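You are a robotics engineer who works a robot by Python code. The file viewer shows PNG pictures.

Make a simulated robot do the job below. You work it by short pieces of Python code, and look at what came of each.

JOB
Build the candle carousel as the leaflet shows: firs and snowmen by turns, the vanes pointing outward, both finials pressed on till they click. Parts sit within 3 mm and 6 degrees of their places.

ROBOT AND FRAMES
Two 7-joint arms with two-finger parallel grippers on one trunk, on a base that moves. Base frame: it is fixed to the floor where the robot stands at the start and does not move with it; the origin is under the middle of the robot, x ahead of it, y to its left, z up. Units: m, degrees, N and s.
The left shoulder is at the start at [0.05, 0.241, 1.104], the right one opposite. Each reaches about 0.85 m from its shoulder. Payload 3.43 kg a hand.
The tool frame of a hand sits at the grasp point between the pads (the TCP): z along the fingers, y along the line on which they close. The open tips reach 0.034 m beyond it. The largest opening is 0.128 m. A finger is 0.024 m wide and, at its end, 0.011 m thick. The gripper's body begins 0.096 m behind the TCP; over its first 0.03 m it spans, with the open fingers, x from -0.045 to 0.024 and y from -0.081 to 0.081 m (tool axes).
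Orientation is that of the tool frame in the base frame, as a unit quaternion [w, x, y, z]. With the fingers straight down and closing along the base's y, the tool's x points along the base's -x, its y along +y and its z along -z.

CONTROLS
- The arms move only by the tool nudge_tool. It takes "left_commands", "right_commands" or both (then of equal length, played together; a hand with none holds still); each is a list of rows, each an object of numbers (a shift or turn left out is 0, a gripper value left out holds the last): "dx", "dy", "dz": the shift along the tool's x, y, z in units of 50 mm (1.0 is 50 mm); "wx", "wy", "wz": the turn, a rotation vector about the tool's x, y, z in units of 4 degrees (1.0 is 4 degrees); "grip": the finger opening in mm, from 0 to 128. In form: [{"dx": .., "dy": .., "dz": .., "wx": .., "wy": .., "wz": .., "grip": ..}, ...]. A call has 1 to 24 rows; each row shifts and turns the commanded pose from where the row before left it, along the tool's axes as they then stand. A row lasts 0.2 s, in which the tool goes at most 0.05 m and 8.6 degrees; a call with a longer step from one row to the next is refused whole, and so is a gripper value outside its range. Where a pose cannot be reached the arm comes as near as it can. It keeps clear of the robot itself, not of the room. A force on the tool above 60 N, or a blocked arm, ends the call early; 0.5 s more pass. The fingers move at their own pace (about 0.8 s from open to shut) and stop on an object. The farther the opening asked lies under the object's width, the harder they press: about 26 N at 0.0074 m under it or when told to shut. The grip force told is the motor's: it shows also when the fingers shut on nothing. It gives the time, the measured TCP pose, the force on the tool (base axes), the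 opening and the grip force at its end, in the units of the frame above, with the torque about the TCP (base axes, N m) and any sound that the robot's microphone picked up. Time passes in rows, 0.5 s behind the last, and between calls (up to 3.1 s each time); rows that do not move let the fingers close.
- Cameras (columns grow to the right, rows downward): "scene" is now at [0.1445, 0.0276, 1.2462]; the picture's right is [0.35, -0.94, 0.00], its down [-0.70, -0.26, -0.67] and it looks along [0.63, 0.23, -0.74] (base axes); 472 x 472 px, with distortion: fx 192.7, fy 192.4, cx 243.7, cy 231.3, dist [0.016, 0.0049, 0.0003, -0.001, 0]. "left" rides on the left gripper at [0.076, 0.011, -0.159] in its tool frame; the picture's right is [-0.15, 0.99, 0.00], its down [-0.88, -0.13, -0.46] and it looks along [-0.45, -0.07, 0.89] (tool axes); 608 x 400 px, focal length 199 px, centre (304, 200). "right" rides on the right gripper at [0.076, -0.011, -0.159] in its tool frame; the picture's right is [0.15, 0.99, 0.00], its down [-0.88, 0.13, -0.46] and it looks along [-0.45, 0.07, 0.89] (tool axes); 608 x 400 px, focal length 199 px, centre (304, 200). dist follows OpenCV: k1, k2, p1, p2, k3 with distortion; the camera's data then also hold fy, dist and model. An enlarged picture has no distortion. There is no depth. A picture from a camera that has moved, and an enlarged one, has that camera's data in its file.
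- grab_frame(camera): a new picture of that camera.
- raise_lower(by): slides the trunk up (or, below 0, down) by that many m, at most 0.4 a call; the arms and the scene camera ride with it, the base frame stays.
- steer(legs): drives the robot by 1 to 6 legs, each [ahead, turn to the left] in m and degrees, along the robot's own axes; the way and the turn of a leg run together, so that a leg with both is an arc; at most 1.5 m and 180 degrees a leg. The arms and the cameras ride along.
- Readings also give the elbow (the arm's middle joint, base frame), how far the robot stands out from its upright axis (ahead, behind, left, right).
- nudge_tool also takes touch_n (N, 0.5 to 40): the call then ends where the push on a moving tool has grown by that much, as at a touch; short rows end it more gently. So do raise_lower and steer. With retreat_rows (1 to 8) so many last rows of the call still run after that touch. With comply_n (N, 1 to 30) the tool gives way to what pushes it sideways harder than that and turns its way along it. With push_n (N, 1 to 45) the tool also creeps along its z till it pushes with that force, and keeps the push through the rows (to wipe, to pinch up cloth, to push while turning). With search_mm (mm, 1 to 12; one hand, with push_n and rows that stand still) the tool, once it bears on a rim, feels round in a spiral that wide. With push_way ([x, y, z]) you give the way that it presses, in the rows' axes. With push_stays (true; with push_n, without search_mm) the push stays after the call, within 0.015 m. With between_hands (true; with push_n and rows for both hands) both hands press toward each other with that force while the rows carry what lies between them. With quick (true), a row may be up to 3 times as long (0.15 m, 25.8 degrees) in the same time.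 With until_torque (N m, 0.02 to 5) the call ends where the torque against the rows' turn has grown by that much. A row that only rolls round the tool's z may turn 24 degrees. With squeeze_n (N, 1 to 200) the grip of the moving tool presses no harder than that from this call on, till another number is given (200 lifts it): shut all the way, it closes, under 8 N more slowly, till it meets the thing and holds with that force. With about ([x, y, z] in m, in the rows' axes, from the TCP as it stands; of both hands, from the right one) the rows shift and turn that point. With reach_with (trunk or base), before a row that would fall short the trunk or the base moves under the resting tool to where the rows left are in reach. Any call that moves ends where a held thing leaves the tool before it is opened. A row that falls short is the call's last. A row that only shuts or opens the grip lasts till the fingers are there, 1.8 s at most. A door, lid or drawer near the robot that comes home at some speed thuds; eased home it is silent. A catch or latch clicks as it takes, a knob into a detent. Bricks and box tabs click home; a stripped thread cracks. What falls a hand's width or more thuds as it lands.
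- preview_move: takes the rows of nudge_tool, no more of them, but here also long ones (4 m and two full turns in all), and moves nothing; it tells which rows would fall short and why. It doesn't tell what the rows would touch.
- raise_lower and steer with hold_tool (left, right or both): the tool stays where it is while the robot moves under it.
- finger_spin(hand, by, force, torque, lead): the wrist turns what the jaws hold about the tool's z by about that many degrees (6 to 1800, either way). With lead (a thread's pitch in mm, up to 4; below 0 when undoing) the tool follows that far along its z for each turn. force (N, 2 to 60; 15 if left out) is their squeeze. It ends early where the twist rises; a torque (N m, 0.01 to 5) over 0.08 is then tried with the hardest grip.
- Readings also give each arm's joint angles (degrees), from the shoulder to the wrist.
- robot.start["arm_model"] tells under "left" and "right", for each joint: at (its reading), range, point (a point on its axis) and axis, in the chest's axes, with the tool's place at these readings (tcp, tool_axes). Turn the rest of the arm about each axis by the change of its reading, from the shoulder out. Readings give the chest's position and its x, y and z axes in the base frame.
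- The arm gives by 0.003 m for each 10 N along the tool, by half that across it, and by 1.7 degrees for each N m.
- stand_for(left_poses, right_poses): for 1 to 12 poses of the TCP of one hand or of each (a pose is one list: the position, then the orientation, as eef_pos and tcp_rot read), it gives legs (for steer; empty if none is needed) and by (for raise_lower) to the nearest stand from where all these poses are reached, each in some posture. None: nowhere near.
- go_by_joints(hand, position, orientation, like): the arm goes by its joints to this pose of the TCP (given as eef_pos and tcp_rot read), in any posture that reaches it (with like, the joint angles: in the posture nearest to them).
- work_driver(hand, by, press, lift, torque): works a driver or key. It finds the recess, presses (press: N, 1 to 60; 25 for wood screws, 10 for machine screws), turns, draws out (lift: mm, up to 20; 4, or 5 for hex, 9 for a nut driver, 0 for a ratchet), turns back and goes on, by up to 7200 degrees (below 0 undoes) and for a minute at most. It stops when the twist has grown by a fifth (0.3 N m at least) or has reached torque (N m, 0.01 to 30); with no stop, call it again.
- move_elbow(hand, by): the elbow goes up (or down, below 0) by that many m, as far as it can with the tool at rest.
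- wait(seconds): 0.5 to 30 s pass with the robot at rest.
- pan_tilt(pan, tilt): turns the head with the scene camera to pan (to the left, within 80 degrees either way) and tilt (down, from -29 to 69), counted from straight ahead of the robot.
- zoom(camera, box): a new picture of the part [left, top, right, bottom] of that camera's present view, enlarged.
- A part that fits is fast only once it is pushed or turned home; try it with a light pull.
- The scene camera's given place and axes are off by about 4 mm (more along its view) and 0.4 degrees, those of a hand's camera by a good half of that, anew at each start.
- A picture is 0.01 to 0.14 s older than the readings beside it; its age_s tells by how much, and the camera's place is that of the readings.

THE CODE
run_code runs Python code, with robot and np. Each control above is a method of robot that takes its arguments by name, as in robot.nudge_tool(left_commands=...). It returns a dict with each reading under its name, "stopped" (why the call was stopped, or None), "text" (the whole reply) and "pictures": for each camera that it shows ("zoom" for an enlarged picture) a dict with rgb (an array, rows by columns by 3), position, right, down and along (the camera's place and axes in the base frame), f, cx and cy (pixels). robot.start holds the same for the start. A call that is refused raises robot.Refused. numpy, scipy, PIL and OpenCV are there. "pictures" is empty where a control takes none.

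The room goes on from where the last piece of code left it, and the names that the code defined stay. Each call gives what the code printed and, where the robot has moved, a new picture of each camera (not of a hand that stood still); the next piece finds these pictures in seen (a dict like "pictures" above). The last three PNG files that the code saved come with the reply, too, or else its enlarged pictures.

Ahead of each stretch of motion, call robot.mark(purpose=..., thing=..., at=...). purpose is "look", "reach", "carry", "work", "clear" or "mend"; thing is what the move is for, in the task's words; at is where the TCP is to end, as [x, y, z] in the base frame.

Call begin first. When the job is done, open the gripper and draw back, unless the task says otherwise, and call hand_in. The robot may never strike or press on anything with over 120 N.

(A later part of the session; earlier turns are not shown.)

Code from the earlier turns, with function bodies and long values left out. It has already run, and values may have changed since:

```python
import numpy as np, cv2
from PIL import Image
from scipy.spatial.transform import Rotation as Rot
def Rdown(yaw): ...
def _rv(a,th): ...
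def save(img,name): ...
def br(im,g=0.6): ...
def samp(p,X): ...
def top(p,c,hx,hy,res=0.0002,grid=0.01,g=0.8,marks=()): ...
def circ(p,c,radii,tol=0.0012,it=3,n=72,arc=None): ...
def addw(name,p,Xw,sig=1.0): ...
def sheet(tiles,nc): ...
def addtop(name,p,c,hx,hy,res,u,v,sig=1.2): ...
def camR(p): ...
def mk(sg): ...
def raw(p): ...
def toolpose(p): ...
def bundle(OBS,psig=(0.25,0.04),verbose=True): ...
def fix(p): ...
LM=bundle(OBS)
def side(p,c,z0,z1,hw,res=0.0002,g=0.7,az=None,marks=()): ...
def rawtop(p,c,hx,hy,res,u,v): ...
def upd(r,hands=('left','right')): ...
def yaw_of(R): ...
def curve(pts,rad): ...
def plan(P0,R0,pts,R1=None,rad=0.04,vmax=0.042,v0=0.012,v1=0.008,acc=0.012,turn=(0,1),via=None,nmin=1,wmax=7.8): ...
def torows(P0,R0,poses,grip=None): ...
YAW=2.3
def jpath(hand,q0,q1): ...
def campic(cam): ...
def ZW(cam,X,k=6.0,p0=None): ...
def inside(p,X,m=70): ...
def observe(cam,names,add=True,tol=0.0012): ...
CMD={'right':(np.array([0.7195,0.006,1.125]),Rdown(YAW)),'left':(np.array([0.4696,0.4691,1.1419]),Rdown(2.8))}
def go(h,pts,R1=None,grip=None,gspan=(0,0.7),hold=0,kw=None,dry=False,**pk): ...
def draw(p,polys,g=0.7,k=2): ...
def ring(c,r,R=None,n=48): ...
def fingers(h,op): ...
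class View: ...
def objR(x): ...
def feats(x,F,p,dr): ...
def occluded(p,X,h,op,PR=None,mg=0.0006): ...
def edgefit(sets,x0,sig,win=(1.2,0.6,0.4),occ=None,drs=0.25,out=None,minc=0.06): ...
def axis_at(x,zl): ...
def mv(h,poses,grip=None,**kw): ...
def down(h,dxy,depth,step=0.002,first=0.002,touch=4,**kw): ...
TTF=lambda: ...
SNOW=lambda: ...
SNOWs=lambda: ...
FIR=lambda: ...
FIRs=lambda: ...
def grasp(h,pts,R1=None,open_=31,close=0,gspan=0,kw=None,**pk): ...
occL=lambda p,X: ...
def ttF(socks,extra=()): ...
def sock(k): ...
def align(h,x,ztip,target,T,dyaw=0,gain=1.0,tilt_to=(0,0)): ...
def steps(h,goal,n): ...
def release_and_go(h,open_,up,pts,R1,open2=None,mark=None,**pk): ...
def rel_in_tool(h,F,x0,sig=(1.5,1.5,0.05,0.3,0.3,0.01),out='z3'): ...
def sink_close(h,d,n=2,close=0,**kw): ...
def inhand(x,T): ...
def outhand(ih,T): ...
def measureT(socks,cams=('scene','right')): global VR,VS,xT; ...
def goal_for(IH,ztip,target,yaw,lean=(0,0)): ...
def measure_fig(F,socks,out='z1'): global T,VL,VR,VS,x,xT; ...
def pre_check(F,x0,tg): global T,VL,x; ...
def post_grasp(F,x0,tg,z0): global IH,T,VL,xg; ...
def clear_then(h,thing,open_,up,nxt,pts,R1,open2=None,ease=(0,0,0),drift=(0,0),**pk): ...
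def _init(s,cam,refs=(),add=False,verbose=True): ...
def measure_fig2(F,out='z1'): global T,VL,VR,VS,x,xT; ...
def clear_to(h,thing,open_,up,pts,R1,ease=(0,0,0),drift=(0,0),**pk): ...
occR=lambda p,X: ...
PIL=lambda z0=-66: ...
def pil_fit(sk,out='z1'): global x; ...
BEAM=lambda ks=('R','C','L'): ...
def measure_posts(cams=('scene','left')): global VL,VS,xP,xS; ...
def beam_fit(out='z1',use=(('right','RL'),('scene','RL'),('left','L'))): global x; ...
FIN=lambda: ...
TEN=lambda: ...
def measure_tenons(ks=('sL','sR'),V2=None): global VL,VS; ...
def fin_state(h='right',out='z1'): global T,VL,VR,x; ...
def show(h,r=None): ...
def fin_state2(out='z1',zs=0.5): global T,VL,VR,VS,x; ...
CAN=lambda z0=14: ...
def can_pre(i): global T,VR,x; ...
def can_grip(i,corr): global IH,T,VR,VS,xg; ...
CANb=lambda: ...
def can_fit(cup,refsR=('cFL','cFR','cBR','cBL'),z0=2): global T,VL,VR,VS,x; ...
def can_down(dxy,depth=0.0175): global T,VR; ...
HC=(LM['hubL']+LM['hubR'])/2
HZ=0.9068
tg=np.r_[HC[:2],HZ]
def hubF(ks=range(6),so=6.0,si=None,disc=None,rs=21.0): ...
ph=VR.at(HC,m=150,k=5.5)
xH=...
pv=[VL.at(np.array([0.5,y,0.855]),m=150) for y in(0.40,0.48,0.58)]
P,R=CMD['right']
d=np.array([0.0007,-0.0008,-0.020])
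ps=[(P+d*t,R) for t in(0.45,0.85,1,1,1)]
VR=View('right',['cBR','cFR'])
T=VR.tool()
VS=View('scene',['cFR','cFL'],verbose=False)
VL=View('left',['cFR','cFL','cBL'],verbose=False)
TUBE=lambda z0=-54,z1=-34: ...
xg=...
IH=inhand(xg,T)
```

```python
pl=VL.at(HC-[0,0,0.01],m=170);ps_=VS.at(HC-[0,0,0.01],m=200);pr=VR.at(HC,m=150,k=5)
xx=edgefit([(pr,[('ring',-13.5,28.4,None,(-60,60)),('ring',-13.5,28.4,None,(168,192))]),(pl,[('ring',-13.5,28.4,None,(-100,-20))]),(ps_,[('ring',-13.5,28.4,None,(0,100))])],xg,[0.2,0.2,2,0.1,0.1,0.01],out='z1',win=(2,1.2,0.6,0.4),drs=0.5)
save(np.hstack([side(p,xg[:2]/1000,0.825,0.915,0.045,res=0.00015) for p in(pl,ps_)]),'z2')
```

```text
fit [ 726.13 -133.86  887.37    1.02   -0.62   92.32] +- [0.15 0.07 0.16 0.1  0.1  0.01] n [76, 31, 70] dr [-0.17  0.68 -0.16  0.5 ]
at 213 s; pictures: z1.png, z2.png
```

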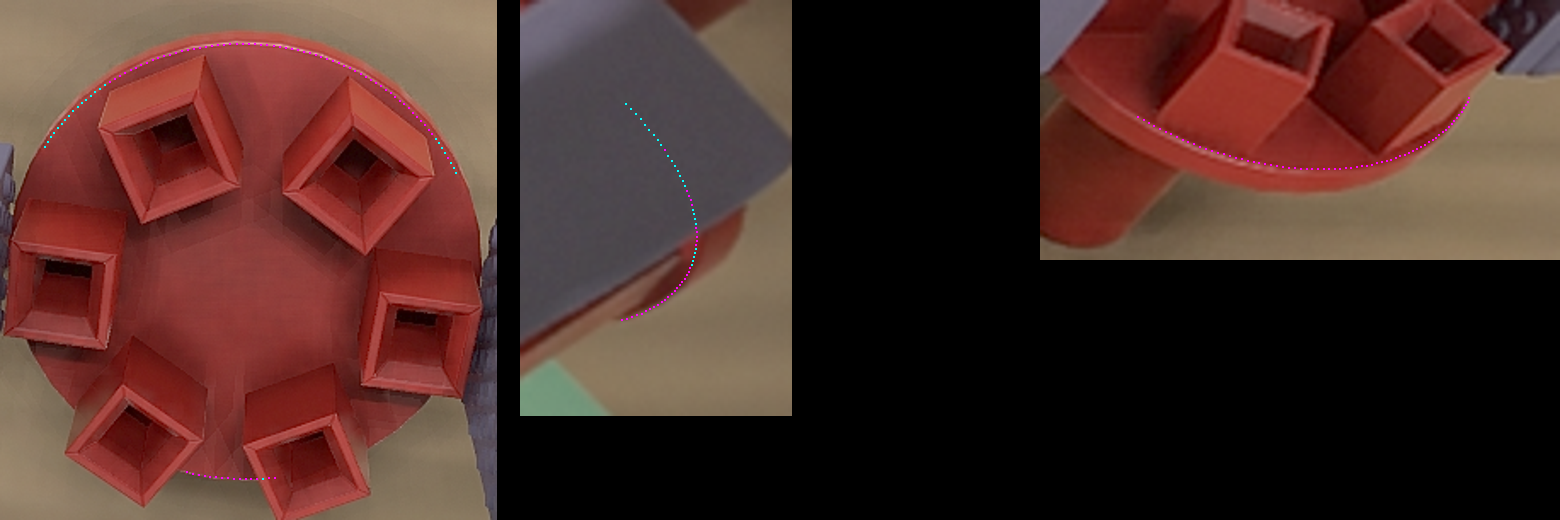

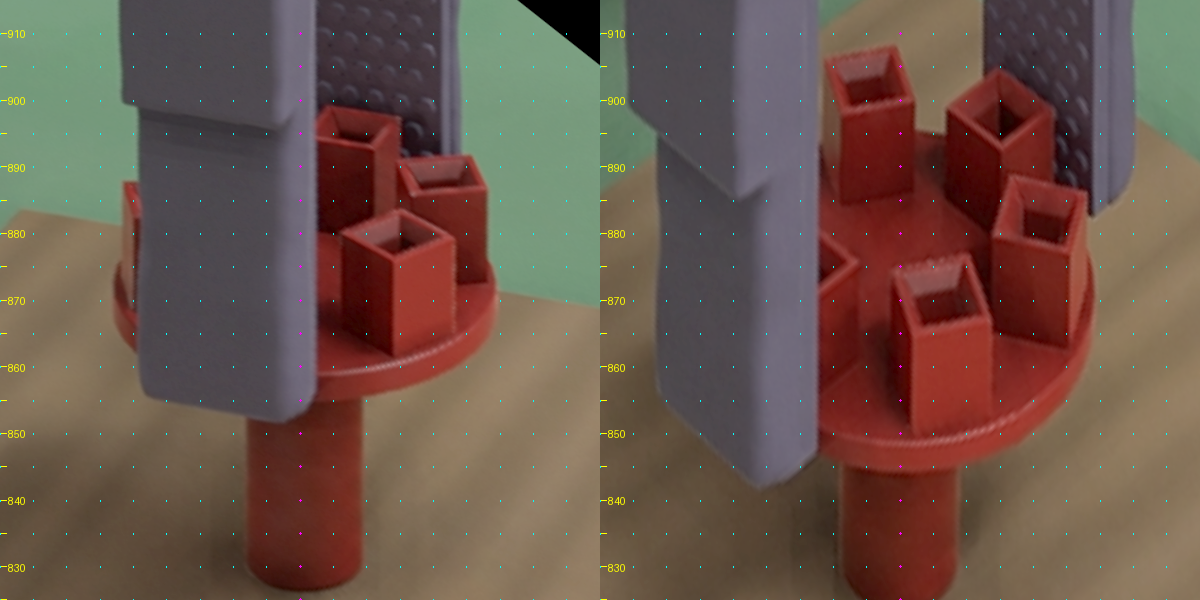

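```python
P,R=CMD['right']
robot.mark(purpose='mend',thing='hub',at=[float(v) for v in P+[0,0,0.003]])
d=np.array([0.0002,-0.0002,0.003])
r=mv('right',[(P,R),(P+d,R),(P+d,R),(P+d,R)],grip=[61,61,61,0],squeeze_n=15)
VR=View('right',['cBR','cFR'],verbose=False);T=VR.tool();print('tool',T[0]*1000,'-cmd',(T[0]-CMD['right'][0])*1000)
xg=edgefit([(VR.at(HC,m=150,k=5),hubF(so=5.93))],xH,[1.5,1.5,0.7,0.7,0.7,1],out='z1',occ=occR,win=(1.5,0.8,0.4,0.3),drs=0.1,minc=0.04)
IH=inhand(xg,T);print(IH[0],'foot',axis_at(xg,-55))
VS=View('scene',['cFR','cFL'],verbose=False);VL=View('left',['cFR','cFL','cBL'],verbose=False)
SHt=lambda:[('cyl',66,104,3.0)]
c1=np.array([0.5415,0.2186,0.975])
xS=edgefit([(VS.at(c1,m=150),SHt()),(VL.at(c1,m=150),SHt()),(VR.at(c1,m=150),SHt())],xS,[0.3,0.3,0.05,1,1,0.01],out='z2',win=(1.5,1,0.5));print('shaft top',axis_at(xS,108.5))
```

```text
right P [ 725.34 -134.74  911.81] yaw 2.38 lean [0.02 0.29] read [0.7259, -0.1359, 0.9104] F [0.1, 1.2, -0.3] [-0.1, 0.5, 0.21] T [0.01, 0.01, 0.03] open 0.0537 gf 15.4 q [ 82.  56. -87.  80.  86. -86.  24.] stop None t 216.8 []
   cmd [ 727.69 -135.49  909.8 ]
  few refs right 0
tool [ 725.3358 -134.7409  911.807 ] -cmd [-2.3516  0.745   2.007 ]
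fit [ 726.02 -134.77  888.04   -0.46   -0.79   92.39] +- [0.14 0.04 0.33 0.33 0.34 0.12] n [356] dr [ 0.   -0.05 -0.    0.04  0.04  0.02 -0.05 -0.    0.07  0.    0.01 -0.06
 -0.02 -0.05  0.01  0.04  0.02  0.01 -0.06 -0.04  0.03  0.01  0.02 -0.02]
[-0.6636 -0.1802 23.7663] foot [ 726.4536 -134.0094  833.0475]
fit [541.41 218.75 884.36   0.15  -0.13   0.21] +- [0.19 0.22 0.05 0.13 0.15 0.01] n [102, 107, 0] dr [-0.04  0.01  0.  ]
Traceback (most recent call last):
  File "code109", line 12, in <module>
    xS=edgefit([(VS.at(c1,m=150),SHt()),(VL.at(c1,m=150),SHt()),(VR.at(c1,m=150),SHt())],xS,[0.3,0.3,0.05,1,1,0.01],out='z2',win=(1.5,1,0.5));print('shaft top',axis_at(xS,108.5))
  File "code32", line 97, in edgefit
    im=Image.fromarray(br(p['rgb'][t:b,l:r_],0.7)).resize((int((r_-l)*k),int((b-t)*k)),Image.BICUBIC);d=ImageDraw.Draw(im)
ValueError: height and width must be > 0
at 217 s; pictures: scene, right, z1.png
```

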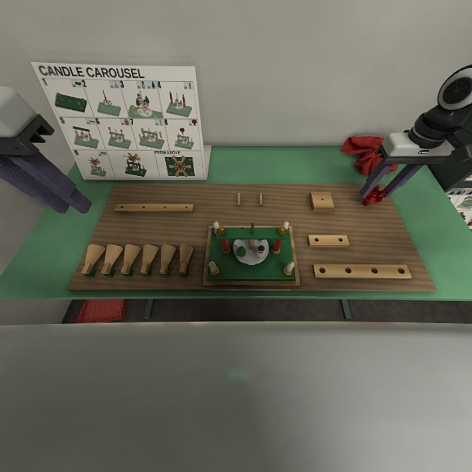

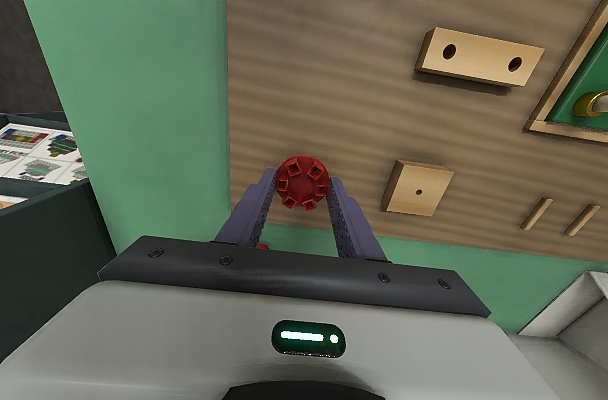

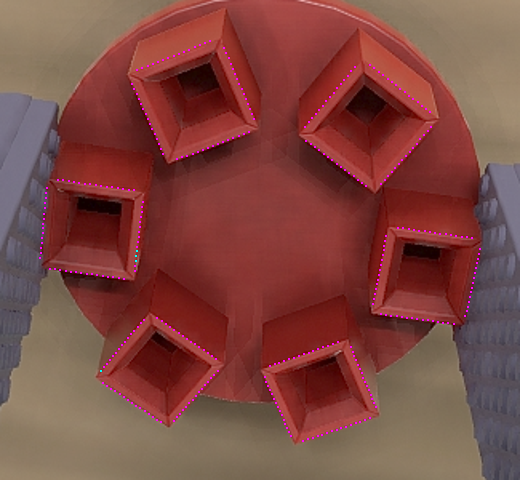

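```python
xS=edgefit([(VS.at(c1,m=150),SHt()),(VL.at(c1,m=150),SHt())],xS,[0.3,0.3,0.05,1,1,0.01],win=(1.5,1,0.5));SHT=axis_at(xS,108.5);print('shaft top',SHT)
IHu=(IH[0],Rot.from_matrix(Rdown(0).inv().as_matrix())*Rot.from_euler('z',90,degrees=True))
g=goal_for(IHu,-55.2,SHT+[0.8,-0.5,4.5],32.3);print(g[0])
P,R=CMD['right']
robot.mark(purpose='carry',thing='hub',at=[float(v) for v in g[0]-[0,0,0.03]])
path=[P+[0,0,0.14],(0.60,0.10,1.10),np.r_[g[0][:2],1.098],g[0]];pk3=dict(rad=[0.11,0.06,0.016],turn=(0.2,0.85),v0=0.005,acc=0.008,vmax=0.04,v1=0.004,hold=1)
P0,R0=CMD['right'];ps=plan(P0,R0,path,g[1],**{k:v for k,v in pk3.items() if k!='hold'});pv=robot.preview_move(right_commands=torows(P0,R0,ps))['text'];print(pv)
if 'every row' in pv:
    r=go('right',path,g[1],**pk3)
    VR=View('right',['cFL','cFR','cBR','cBL']);VS=View('scene',['cFL','cFR']);VL=View('left',['cFL','cBL','cFR']);T=VR.tool();print('tool',T[0]*1000,'-cmd',(T[0]-CMD['right'][0])*1000)
    x0=outhand(IHu,T);print(x0);c1=x0[:3]/1000-[0,0,0.035]
    save(sheet([V.at(c1,m=150,k=k)['rgb'] for V,k in((VR,4),(VS,4),(VL,3))],2),'z2')
```

```text
fit [541.41 218.75 884.36   0.15  -0.13   0.21] +- [0.19 0.22 0.05 0.13 0.15 0.01] n [102, 107] dr [-0.04  0.01]
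shaft top [541.6866 218.5144 992.8615]
[0.5418 0.2178 1.0763]
every row is in reach
right P [ 539.65  218.99 1075.61] yaw 32.19 lean [0.36 0.05] read [0.5394, 0.2161, 1.0754] F [0.2, -0.3, 0.2]  T [0.0, -0.07, -0.01] open 0.0537 gf 15.3 q [104.  18. -83. 109. 106. -96.  63.] stop None t 220.9 []
   cmd [ 541.83  217.81 1076.33] cam-cmd [-2.18  1.18 -0.72] read-cmd [-2.43 -1.71 -0.93] rows 19
   right cBL dropped 0.13 [10.5443  7.1106]
right resect [-0.23 -0.95  0.59  0.07 -0.05  0.02] n 3 res px 0.27
scene resect [-0.02 -0.02 -0.1  -0.01  0.   -0.  ] n 2 res px 0.06
left resect [-0.73 -0.18  0.03  0.12  0.02 -0.06] n 3 res px 0.52
tool [ 539.3732  217.8147 1076.1096] -cmd [-2.4561  0.0025 -0.2182]
[ 540.1682  218.0066 1052.3475   -0.3308    0.0206  122.145 ]
at 221 s; pictures: scene, right, z2.png
```

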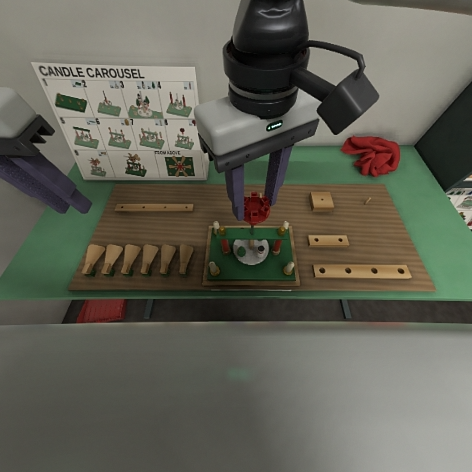

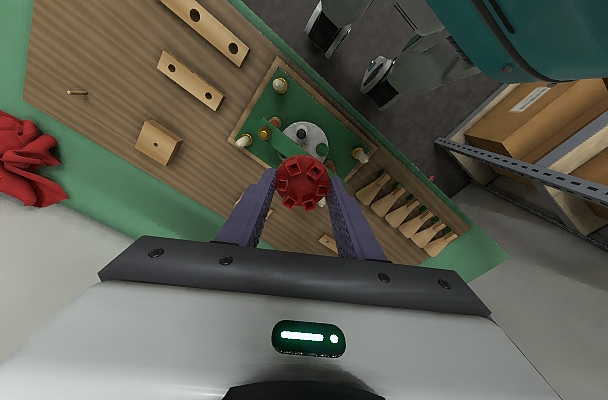

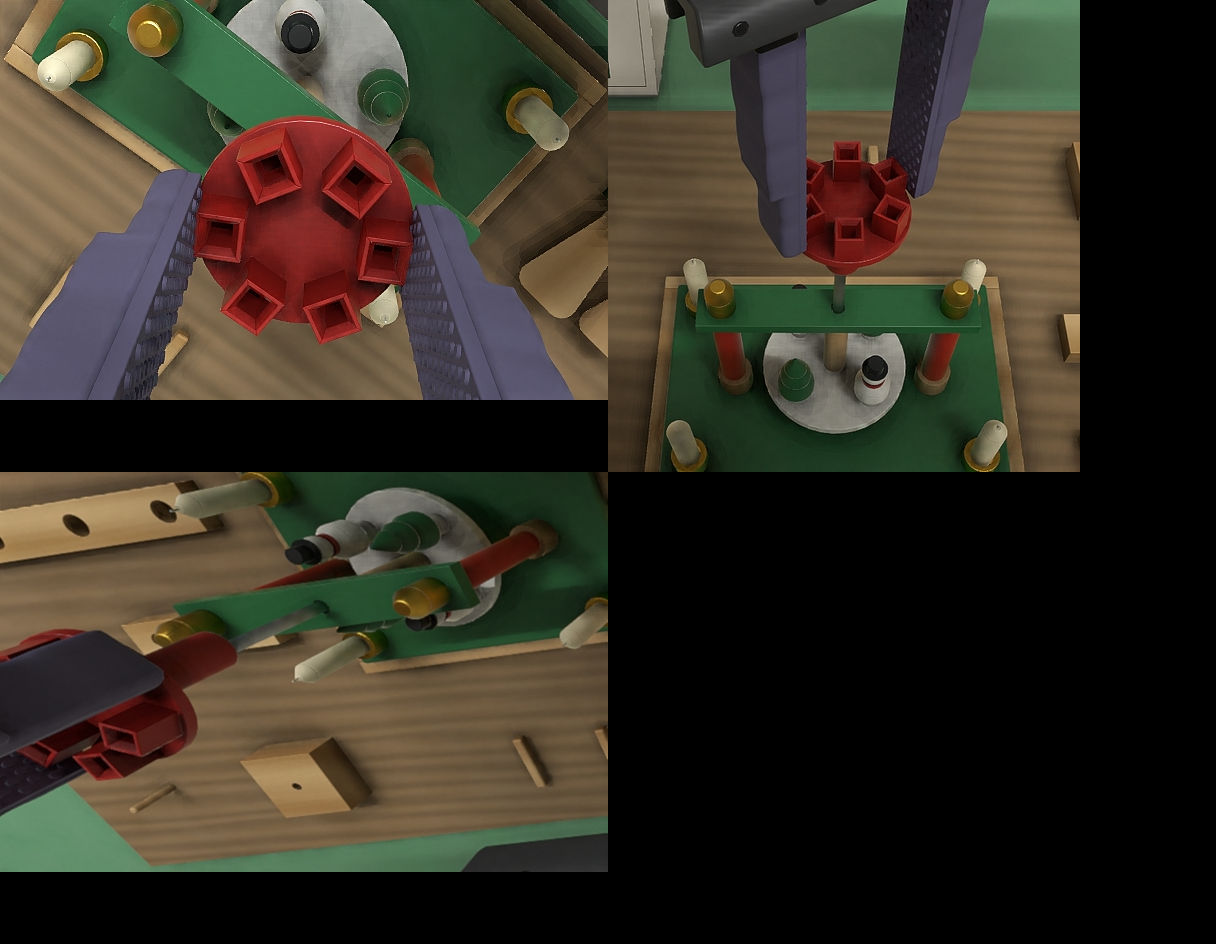

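```python
def hub_fit(x0,sig=(1,1,1,1,1,1),ksS=(0,1,4,5),out='z1'):
    c=x0[:3]/1000
    return edgefit([(VR.at(c,m=150,k=5),hubF(so=5.93)),(VS.at(c-[0,0,0.01],m=180),hubF(ksS,so=5.93)+[('ring',-54.8,8.4,None,(-70,70))]),(VL.at(c-[0,0,0.04],m=100),TUBE(-53,-32)+[('ring',-54.8,8.4,None,(-70,70))])],x0,sig,out=out,occ=occR,win=(1.2,0.8,0.4,0.3),drs=0.12,minc=0.04)
x=hub_fit(x0,ksS=(1,2,3,4));print('foot',axis_at(x,-55.2),'shaft',SHT)
pin=np.array([0.726,-0.1338,0.845])
save(np.hstack([side(V.at(pin,m=100),pin,0.82,0.875,0.015,res=0.00015) for V in(VR,VS,VL)]),'z2')
```

```text
fit [ 540.24  217.98 1052.39    0.37   -1.26  122.31] +- [0.05 0.05 0.1  0.07 0.21 0.1 ] n [341, 159, 79] dr [-0.02 -0.1   0.04 -0.02  0.06 -0.01 -0.14  0.05  0.02  0.05 -0.04  0.01
  0.   -0.05  0.03  0.01  0.04  0.03 -0.04 -0.01 -0.08  0.07  0.02  0.02
 -0.03  0.11  0.   -0.04  0.01 -0.15  0.   -0.1  -0.    0.    0.    0.07
  0.04 -0.04  0.   -0.1   0.01  0.17  0.06]
foot [539.8812 219.1973 997.2051] shaft [541.6866 218.5144 992.8615]
at 221 s; pictures: z1.png, z2.png
```

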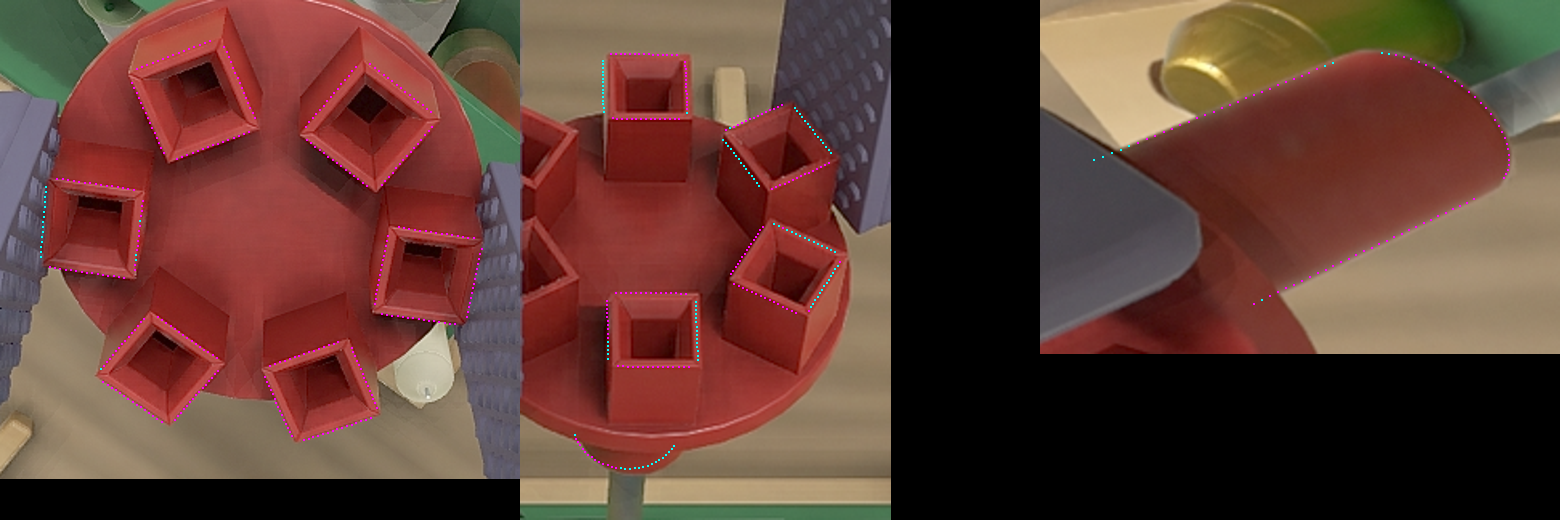

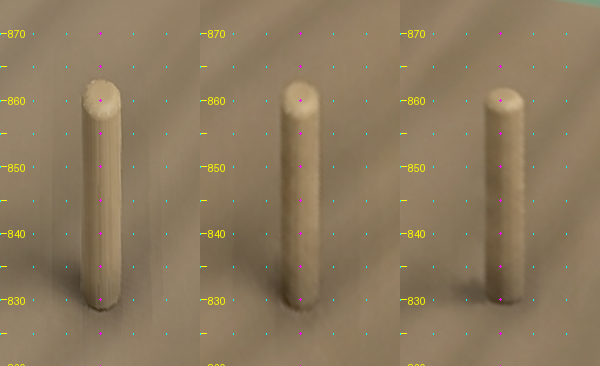

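```python
c=np.array([0.5415,0.2185,0.995])
pS=VS.at(c,m=190);pL=VL.at(c,m=150)
save(np.hstack([side(p,SHT/1000,0.965,1.025,0.018,res=0.00007) for p in(pS,pL)]),'z1')
for p,F in((pS,[('ring',-54.8,8.4,None,(-60,60))]),(pL,TUBE(-53,-34)+[('ring',-54.8,8.4,None,(-70,70))])):
    xx=edgefit([(p,F)],[540.2,218,1052.35,0,0,0],[1.5,1.5,0.05,0.05,0.05,0.01],win=(2,1.2,0.6,0.4),drs=0.1,minc=0.04)
    xs=edgefit([(p,[('cyl',68,95,3.0)])],[541.6,218.5,884.4,0,0,0],[1.5,1.5,0.05,0.05,0.05,0.01],win=(1.2,0.6,0.4),drs=0.1)
```

```text
fit [ 539.11  218.1  1052.35    0.     -0.      0.  ] +- [0.17 0.17 0.05 0.05 0.05 0.01] n [25] dr [0.02]
fit [541.7  218.58 884.4    0.    -0.     0.  ] +- [1.47 0.1  0.05 0.05 0.05 0.01] n [73] dr [-0.03]
fit [ 539.95  219.   1052.35    0.     -0.      0.  ] +- [0.07 0.16 0.05 0.05 0.05 0.01] n [75] dr [0.16 0.02]
fit [541.65 218.54 884.4    0.01   0.     0.  ] +- [0.41 1.43 0.05 0.05 0.05 0.01] n [76] dr [0.01]
at 221 s; pictures: z1.png
```

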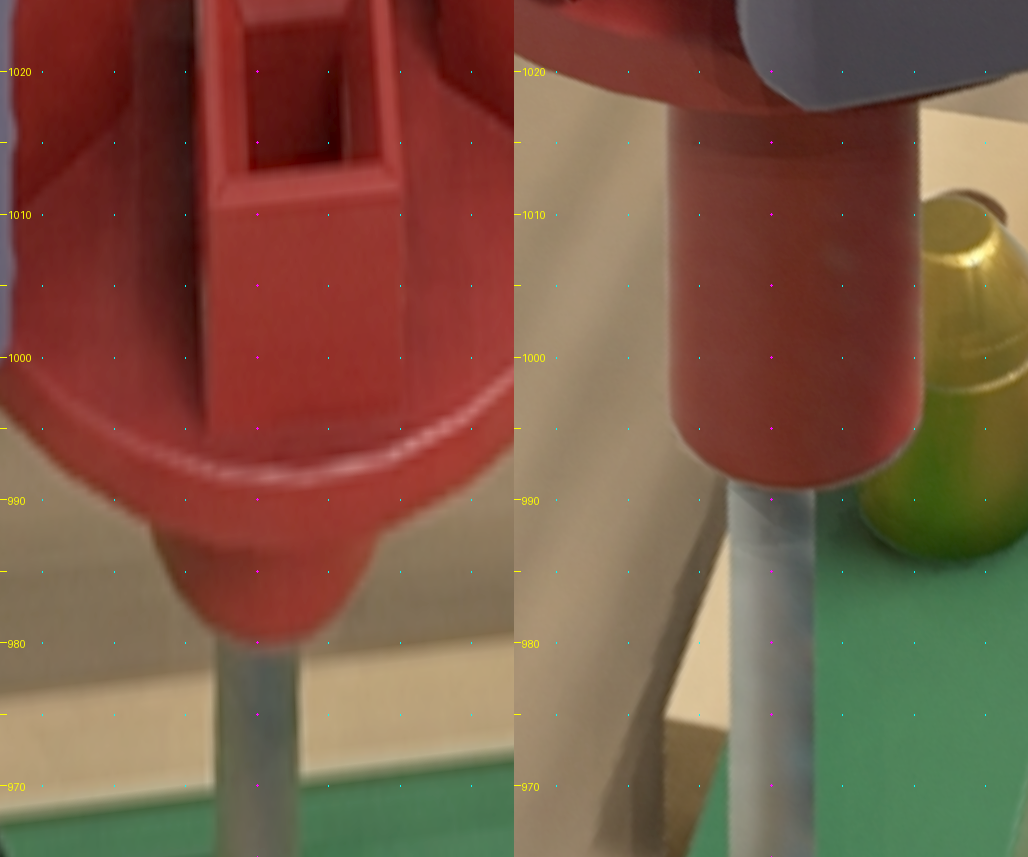

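```python
P,R=CMD['right'];g=(P+[0.0013,0.0004,-0.0015],R)
r=mv('right',[g,g])
def tube_view(z0=0.965,z1=1.025):
    global VS,VL
    VS=View('scene');VL=View('left');c=np.array([0.5415,0.2185,(z0+z1)/2]);pS=VS.at(c,m=190);pL=VL.at(c,m=150)
    save(np.hstack([side(p,SHT/1000,z0,z1,0.018,res=0.00007) for p in(pS,pL)]),'z1')
tube_view()
```

```text
right P [ 540.89  218.16 1075.27] yaw 32.27 lean [0.29 0.07] read [0.5412, 0.2177, 1.0754] F [0.9, 0.8, 0.0]  T [0.0, -0.01, -0.04] open 0.0537 gf 15.4 q [104.  18. -83. 109. 106. -96.  62.] stop None t 221.4 []
   cmd [ 543.13  218.21 1074.83]
at 221 s; pictures: scene, z1.png
```

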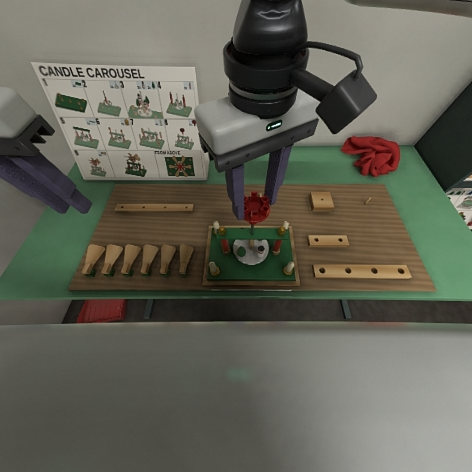

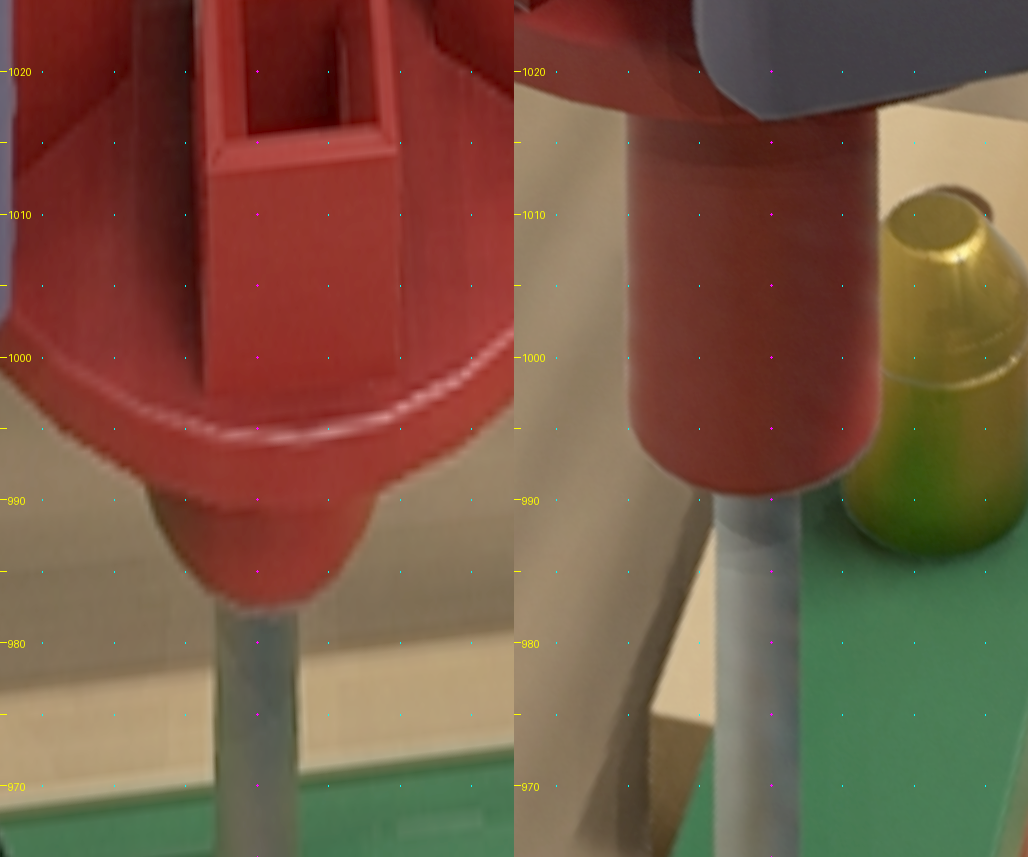

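```python
z0=CMD['right'][0][2]
P,R=CMD['right'];P=P+[-0.0002,0.0003,0]
zs=[0.7,2,3.3,4.6,6,7.5,9.5,12,14.5,17,19.5,22,24.5,26.5,28.5,30,31.5,33,34.5,36,37.5,39,40.5]
r=mv('right',[(P-[0,0,z/1000],R) for z in zs],touch_n=6)
if r['stopped']: CMD['right']=(np.r_[P[:2],CMD['right'][0][2]],R)
print('sank',(z0-CMD['right'][0][2])*1000)
tube_view(0.935,0.995)
```

```text
right P [ 542.39  218.74 1034.44] yaw 32.20 lean [0.38 0.06] read [0.5414, 0.2178, 1.0346] F [-0.3, 0.4, 0.3]  T [0.01, -0.05, 0.0] open 0.0537 gf 14.7 q [100.  19. -86. 111. 101. -93.  64.] stop None t 226.3 []
   cmd [ 542.93  218.51 1034.33]
sank 40.49999999999998
at 226 s; pictures: scene, right, z1.png
```

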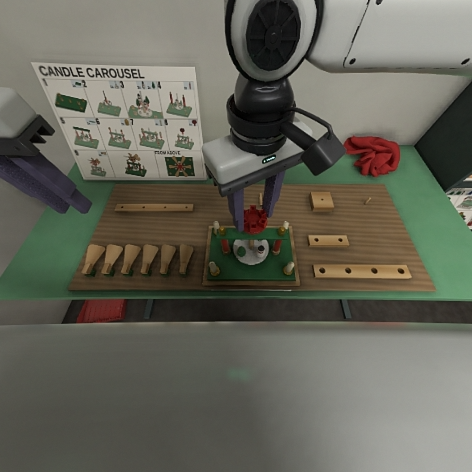

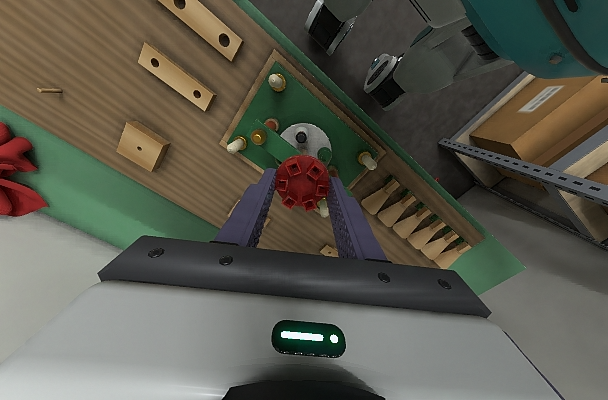

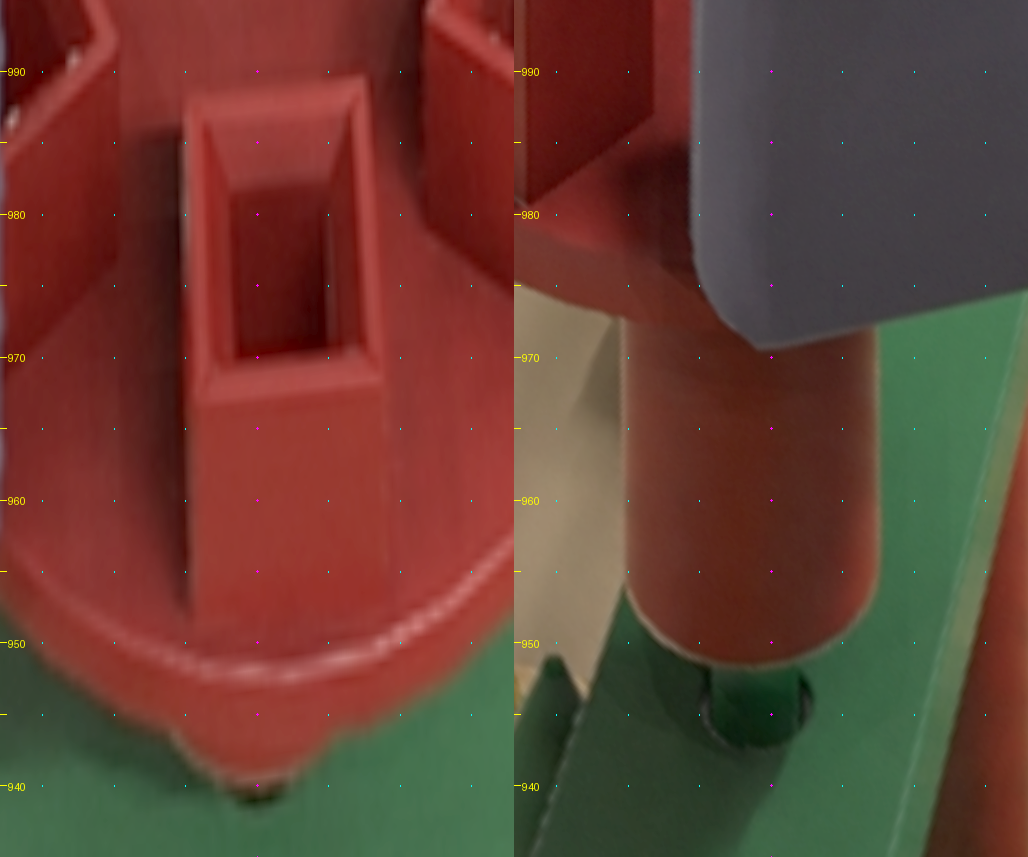

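```python
z0=CMD['right'][0][2]
r=down('right',(-0.0002,0),0.011,step=0.0012,first=0.001,touch=6)
print('sank',(z0-CMD['right'][0][2])*1000)
tube_view(0.935,0.995)
```

```text
right P [ 542.34  219.04 1034.26] yaw 32.20 lean [0.39 0.06] read [0.5414, 0.2181, 1.0344] F [-0.8, 0.2, 0.9]  T [0.01, -0.04, 0.01] open 0.0537 gf 15.3 q [100.  18. -86. 111. 101. -93.  64.] stop stopped in row 4 (right hand): the force on the tool changed by as much as was asked; the commanded pose now lies on the row's line, as far along as the tool got t 227.7 []
   cmd [ 541.87  218.57 1034.33]
sank -0.0013973639354514233
at 228 s; pictures: scene, z1.png
```

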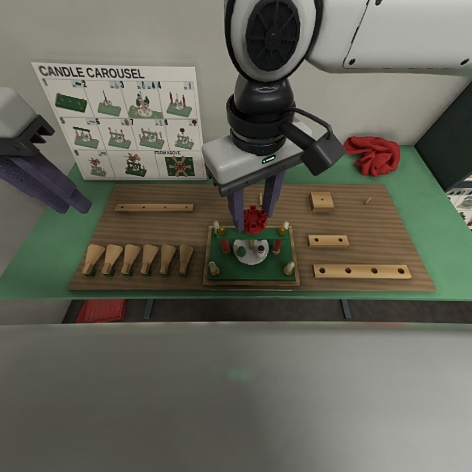

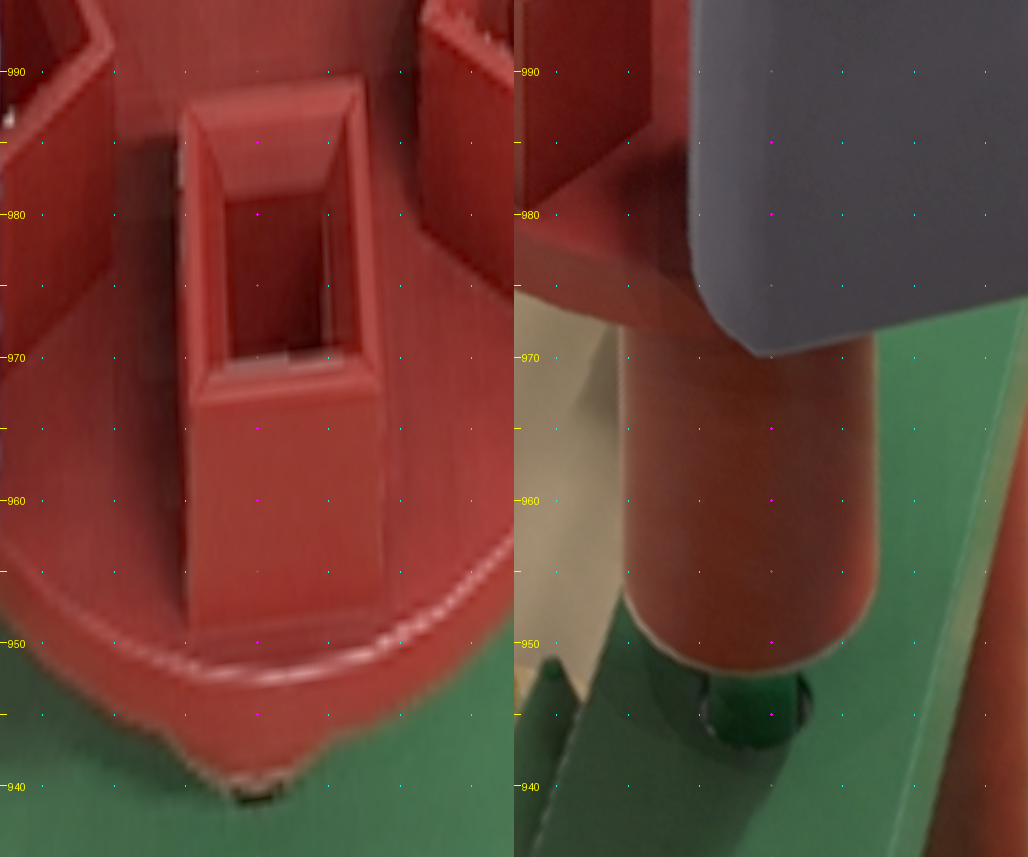

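```python
import inspect
P={c:robot.grab_frame(camera=c)['pictures'][c] for c in ['scene','left','right']}
save(np.array(Image.fromarray(br(P['scene']['rgb'],0.8)).resize((944,944),Image.BICUBIC)),'z1')
save(np.array(Image.fromarray(br(P['left']['rgb'],0.8)).resize((1216,800),Image.BICUBIC)),'z2')
save(np.array(Image.fromarray(br(P['right']['rgb'],0.8)).resize((1216,800),Image.BICUBIC)),'z3')
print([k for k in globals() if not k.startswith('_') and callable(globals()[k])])
```

```text
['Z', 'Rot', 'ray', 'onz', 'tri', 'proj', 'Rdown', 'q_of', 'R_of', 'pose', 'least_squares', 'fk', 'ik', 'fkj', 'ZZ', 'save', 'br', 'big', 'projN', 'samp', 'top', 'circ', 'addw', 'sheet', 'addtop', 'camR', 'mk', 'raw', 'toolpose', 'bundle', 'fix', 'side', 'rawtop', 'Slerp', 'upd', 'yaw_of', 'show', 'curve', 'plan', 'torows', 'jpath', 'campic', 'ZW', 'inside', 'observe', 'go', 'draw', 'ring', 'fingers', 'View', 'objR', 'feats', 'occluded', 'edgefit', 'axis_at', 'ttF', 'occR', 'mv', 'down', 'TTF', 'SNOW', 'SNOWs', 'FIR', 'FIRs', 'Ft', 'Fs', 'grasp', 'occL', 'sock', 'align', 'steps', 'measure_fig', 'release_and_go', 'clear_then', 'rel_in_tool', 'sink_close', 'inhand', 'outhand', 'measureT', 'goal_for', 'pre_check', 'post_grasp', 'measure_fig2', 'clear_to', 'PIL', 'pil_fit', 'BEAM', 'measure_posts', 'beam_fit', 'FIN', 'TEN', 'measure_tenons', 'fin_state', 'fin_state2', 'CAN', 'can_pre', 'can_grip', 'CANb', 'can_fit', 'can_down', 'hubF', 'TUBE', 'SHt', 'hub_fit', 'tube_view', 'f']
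at 228 s; pictures: z1.png, z2.png, z3.png
```

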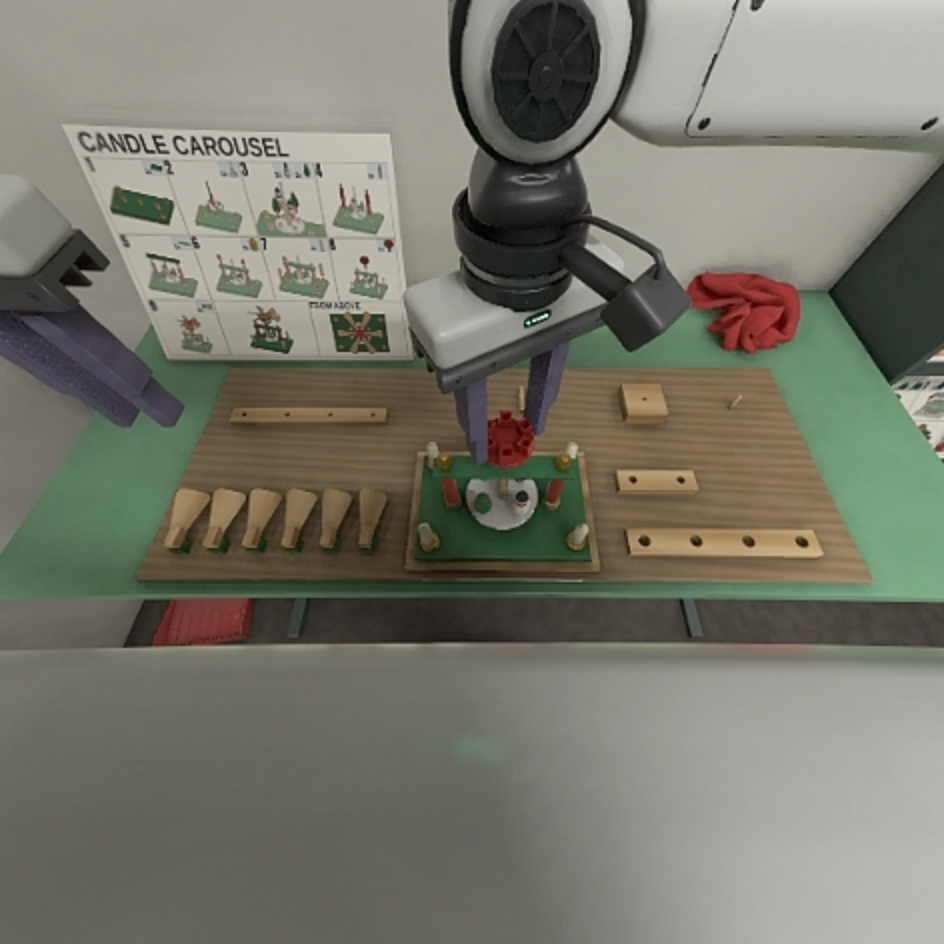

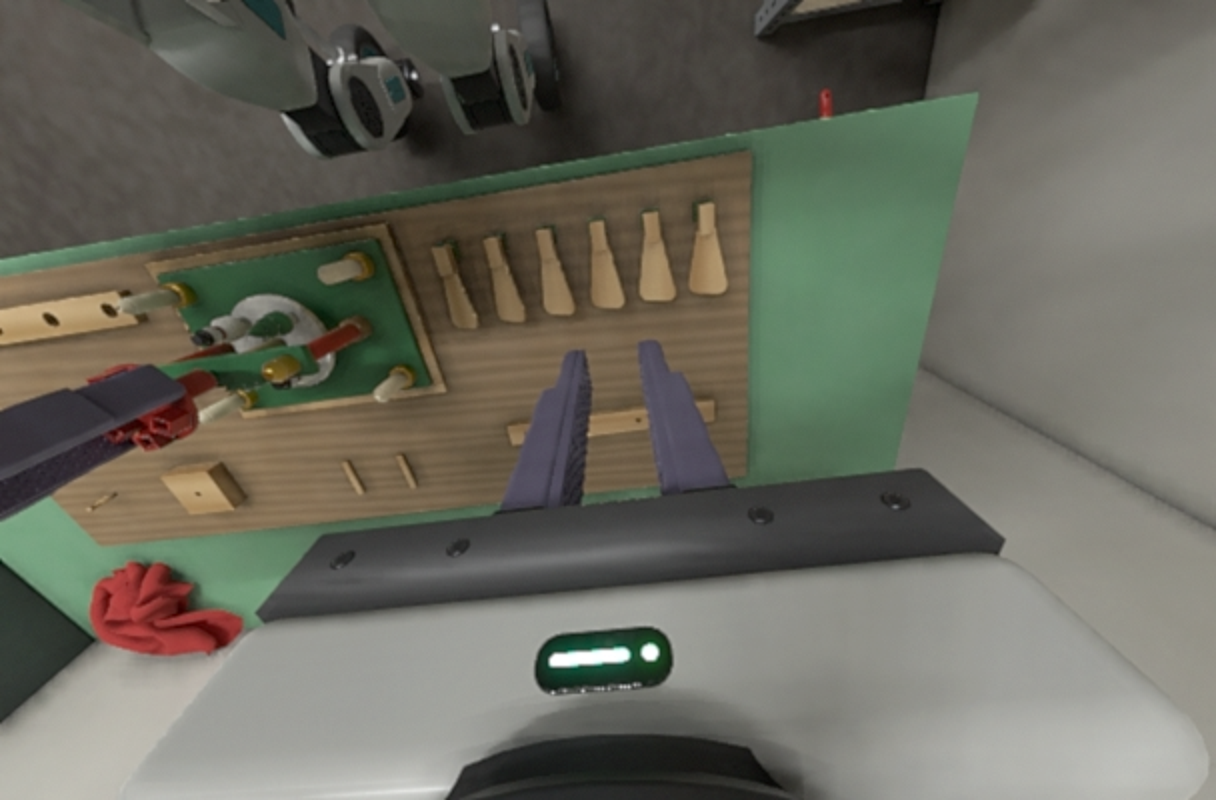

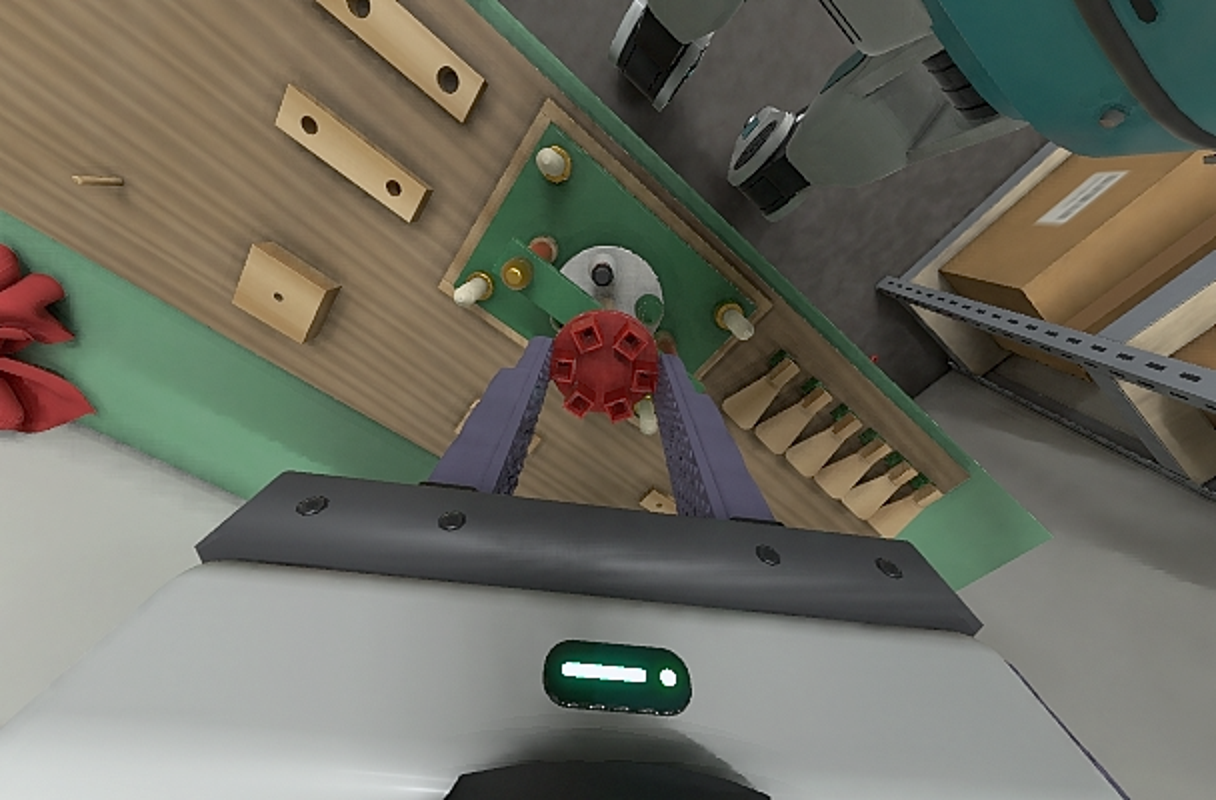

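```python
a=robot.zoom(camera='scene',box=[70,145,150,185])['pictures']['zoom']
b=robot.zoom(camera='scene',box=[135,110,210,185])['pictures']['zoom']
c=robot.zoom(camera='scene',box=[110,145,170,185])['pictures']['zoom']
print(a['rgb'].shape,b['rgb'].shape)
save(a['rgb'],'z1');save(b['rgb'],'z2');save(c['rgb'],'z3')
```

```text
(472, 472, 3) (472, 472, 3)
at 228 s; pictures: z1.png, z2.png, z3.png
```

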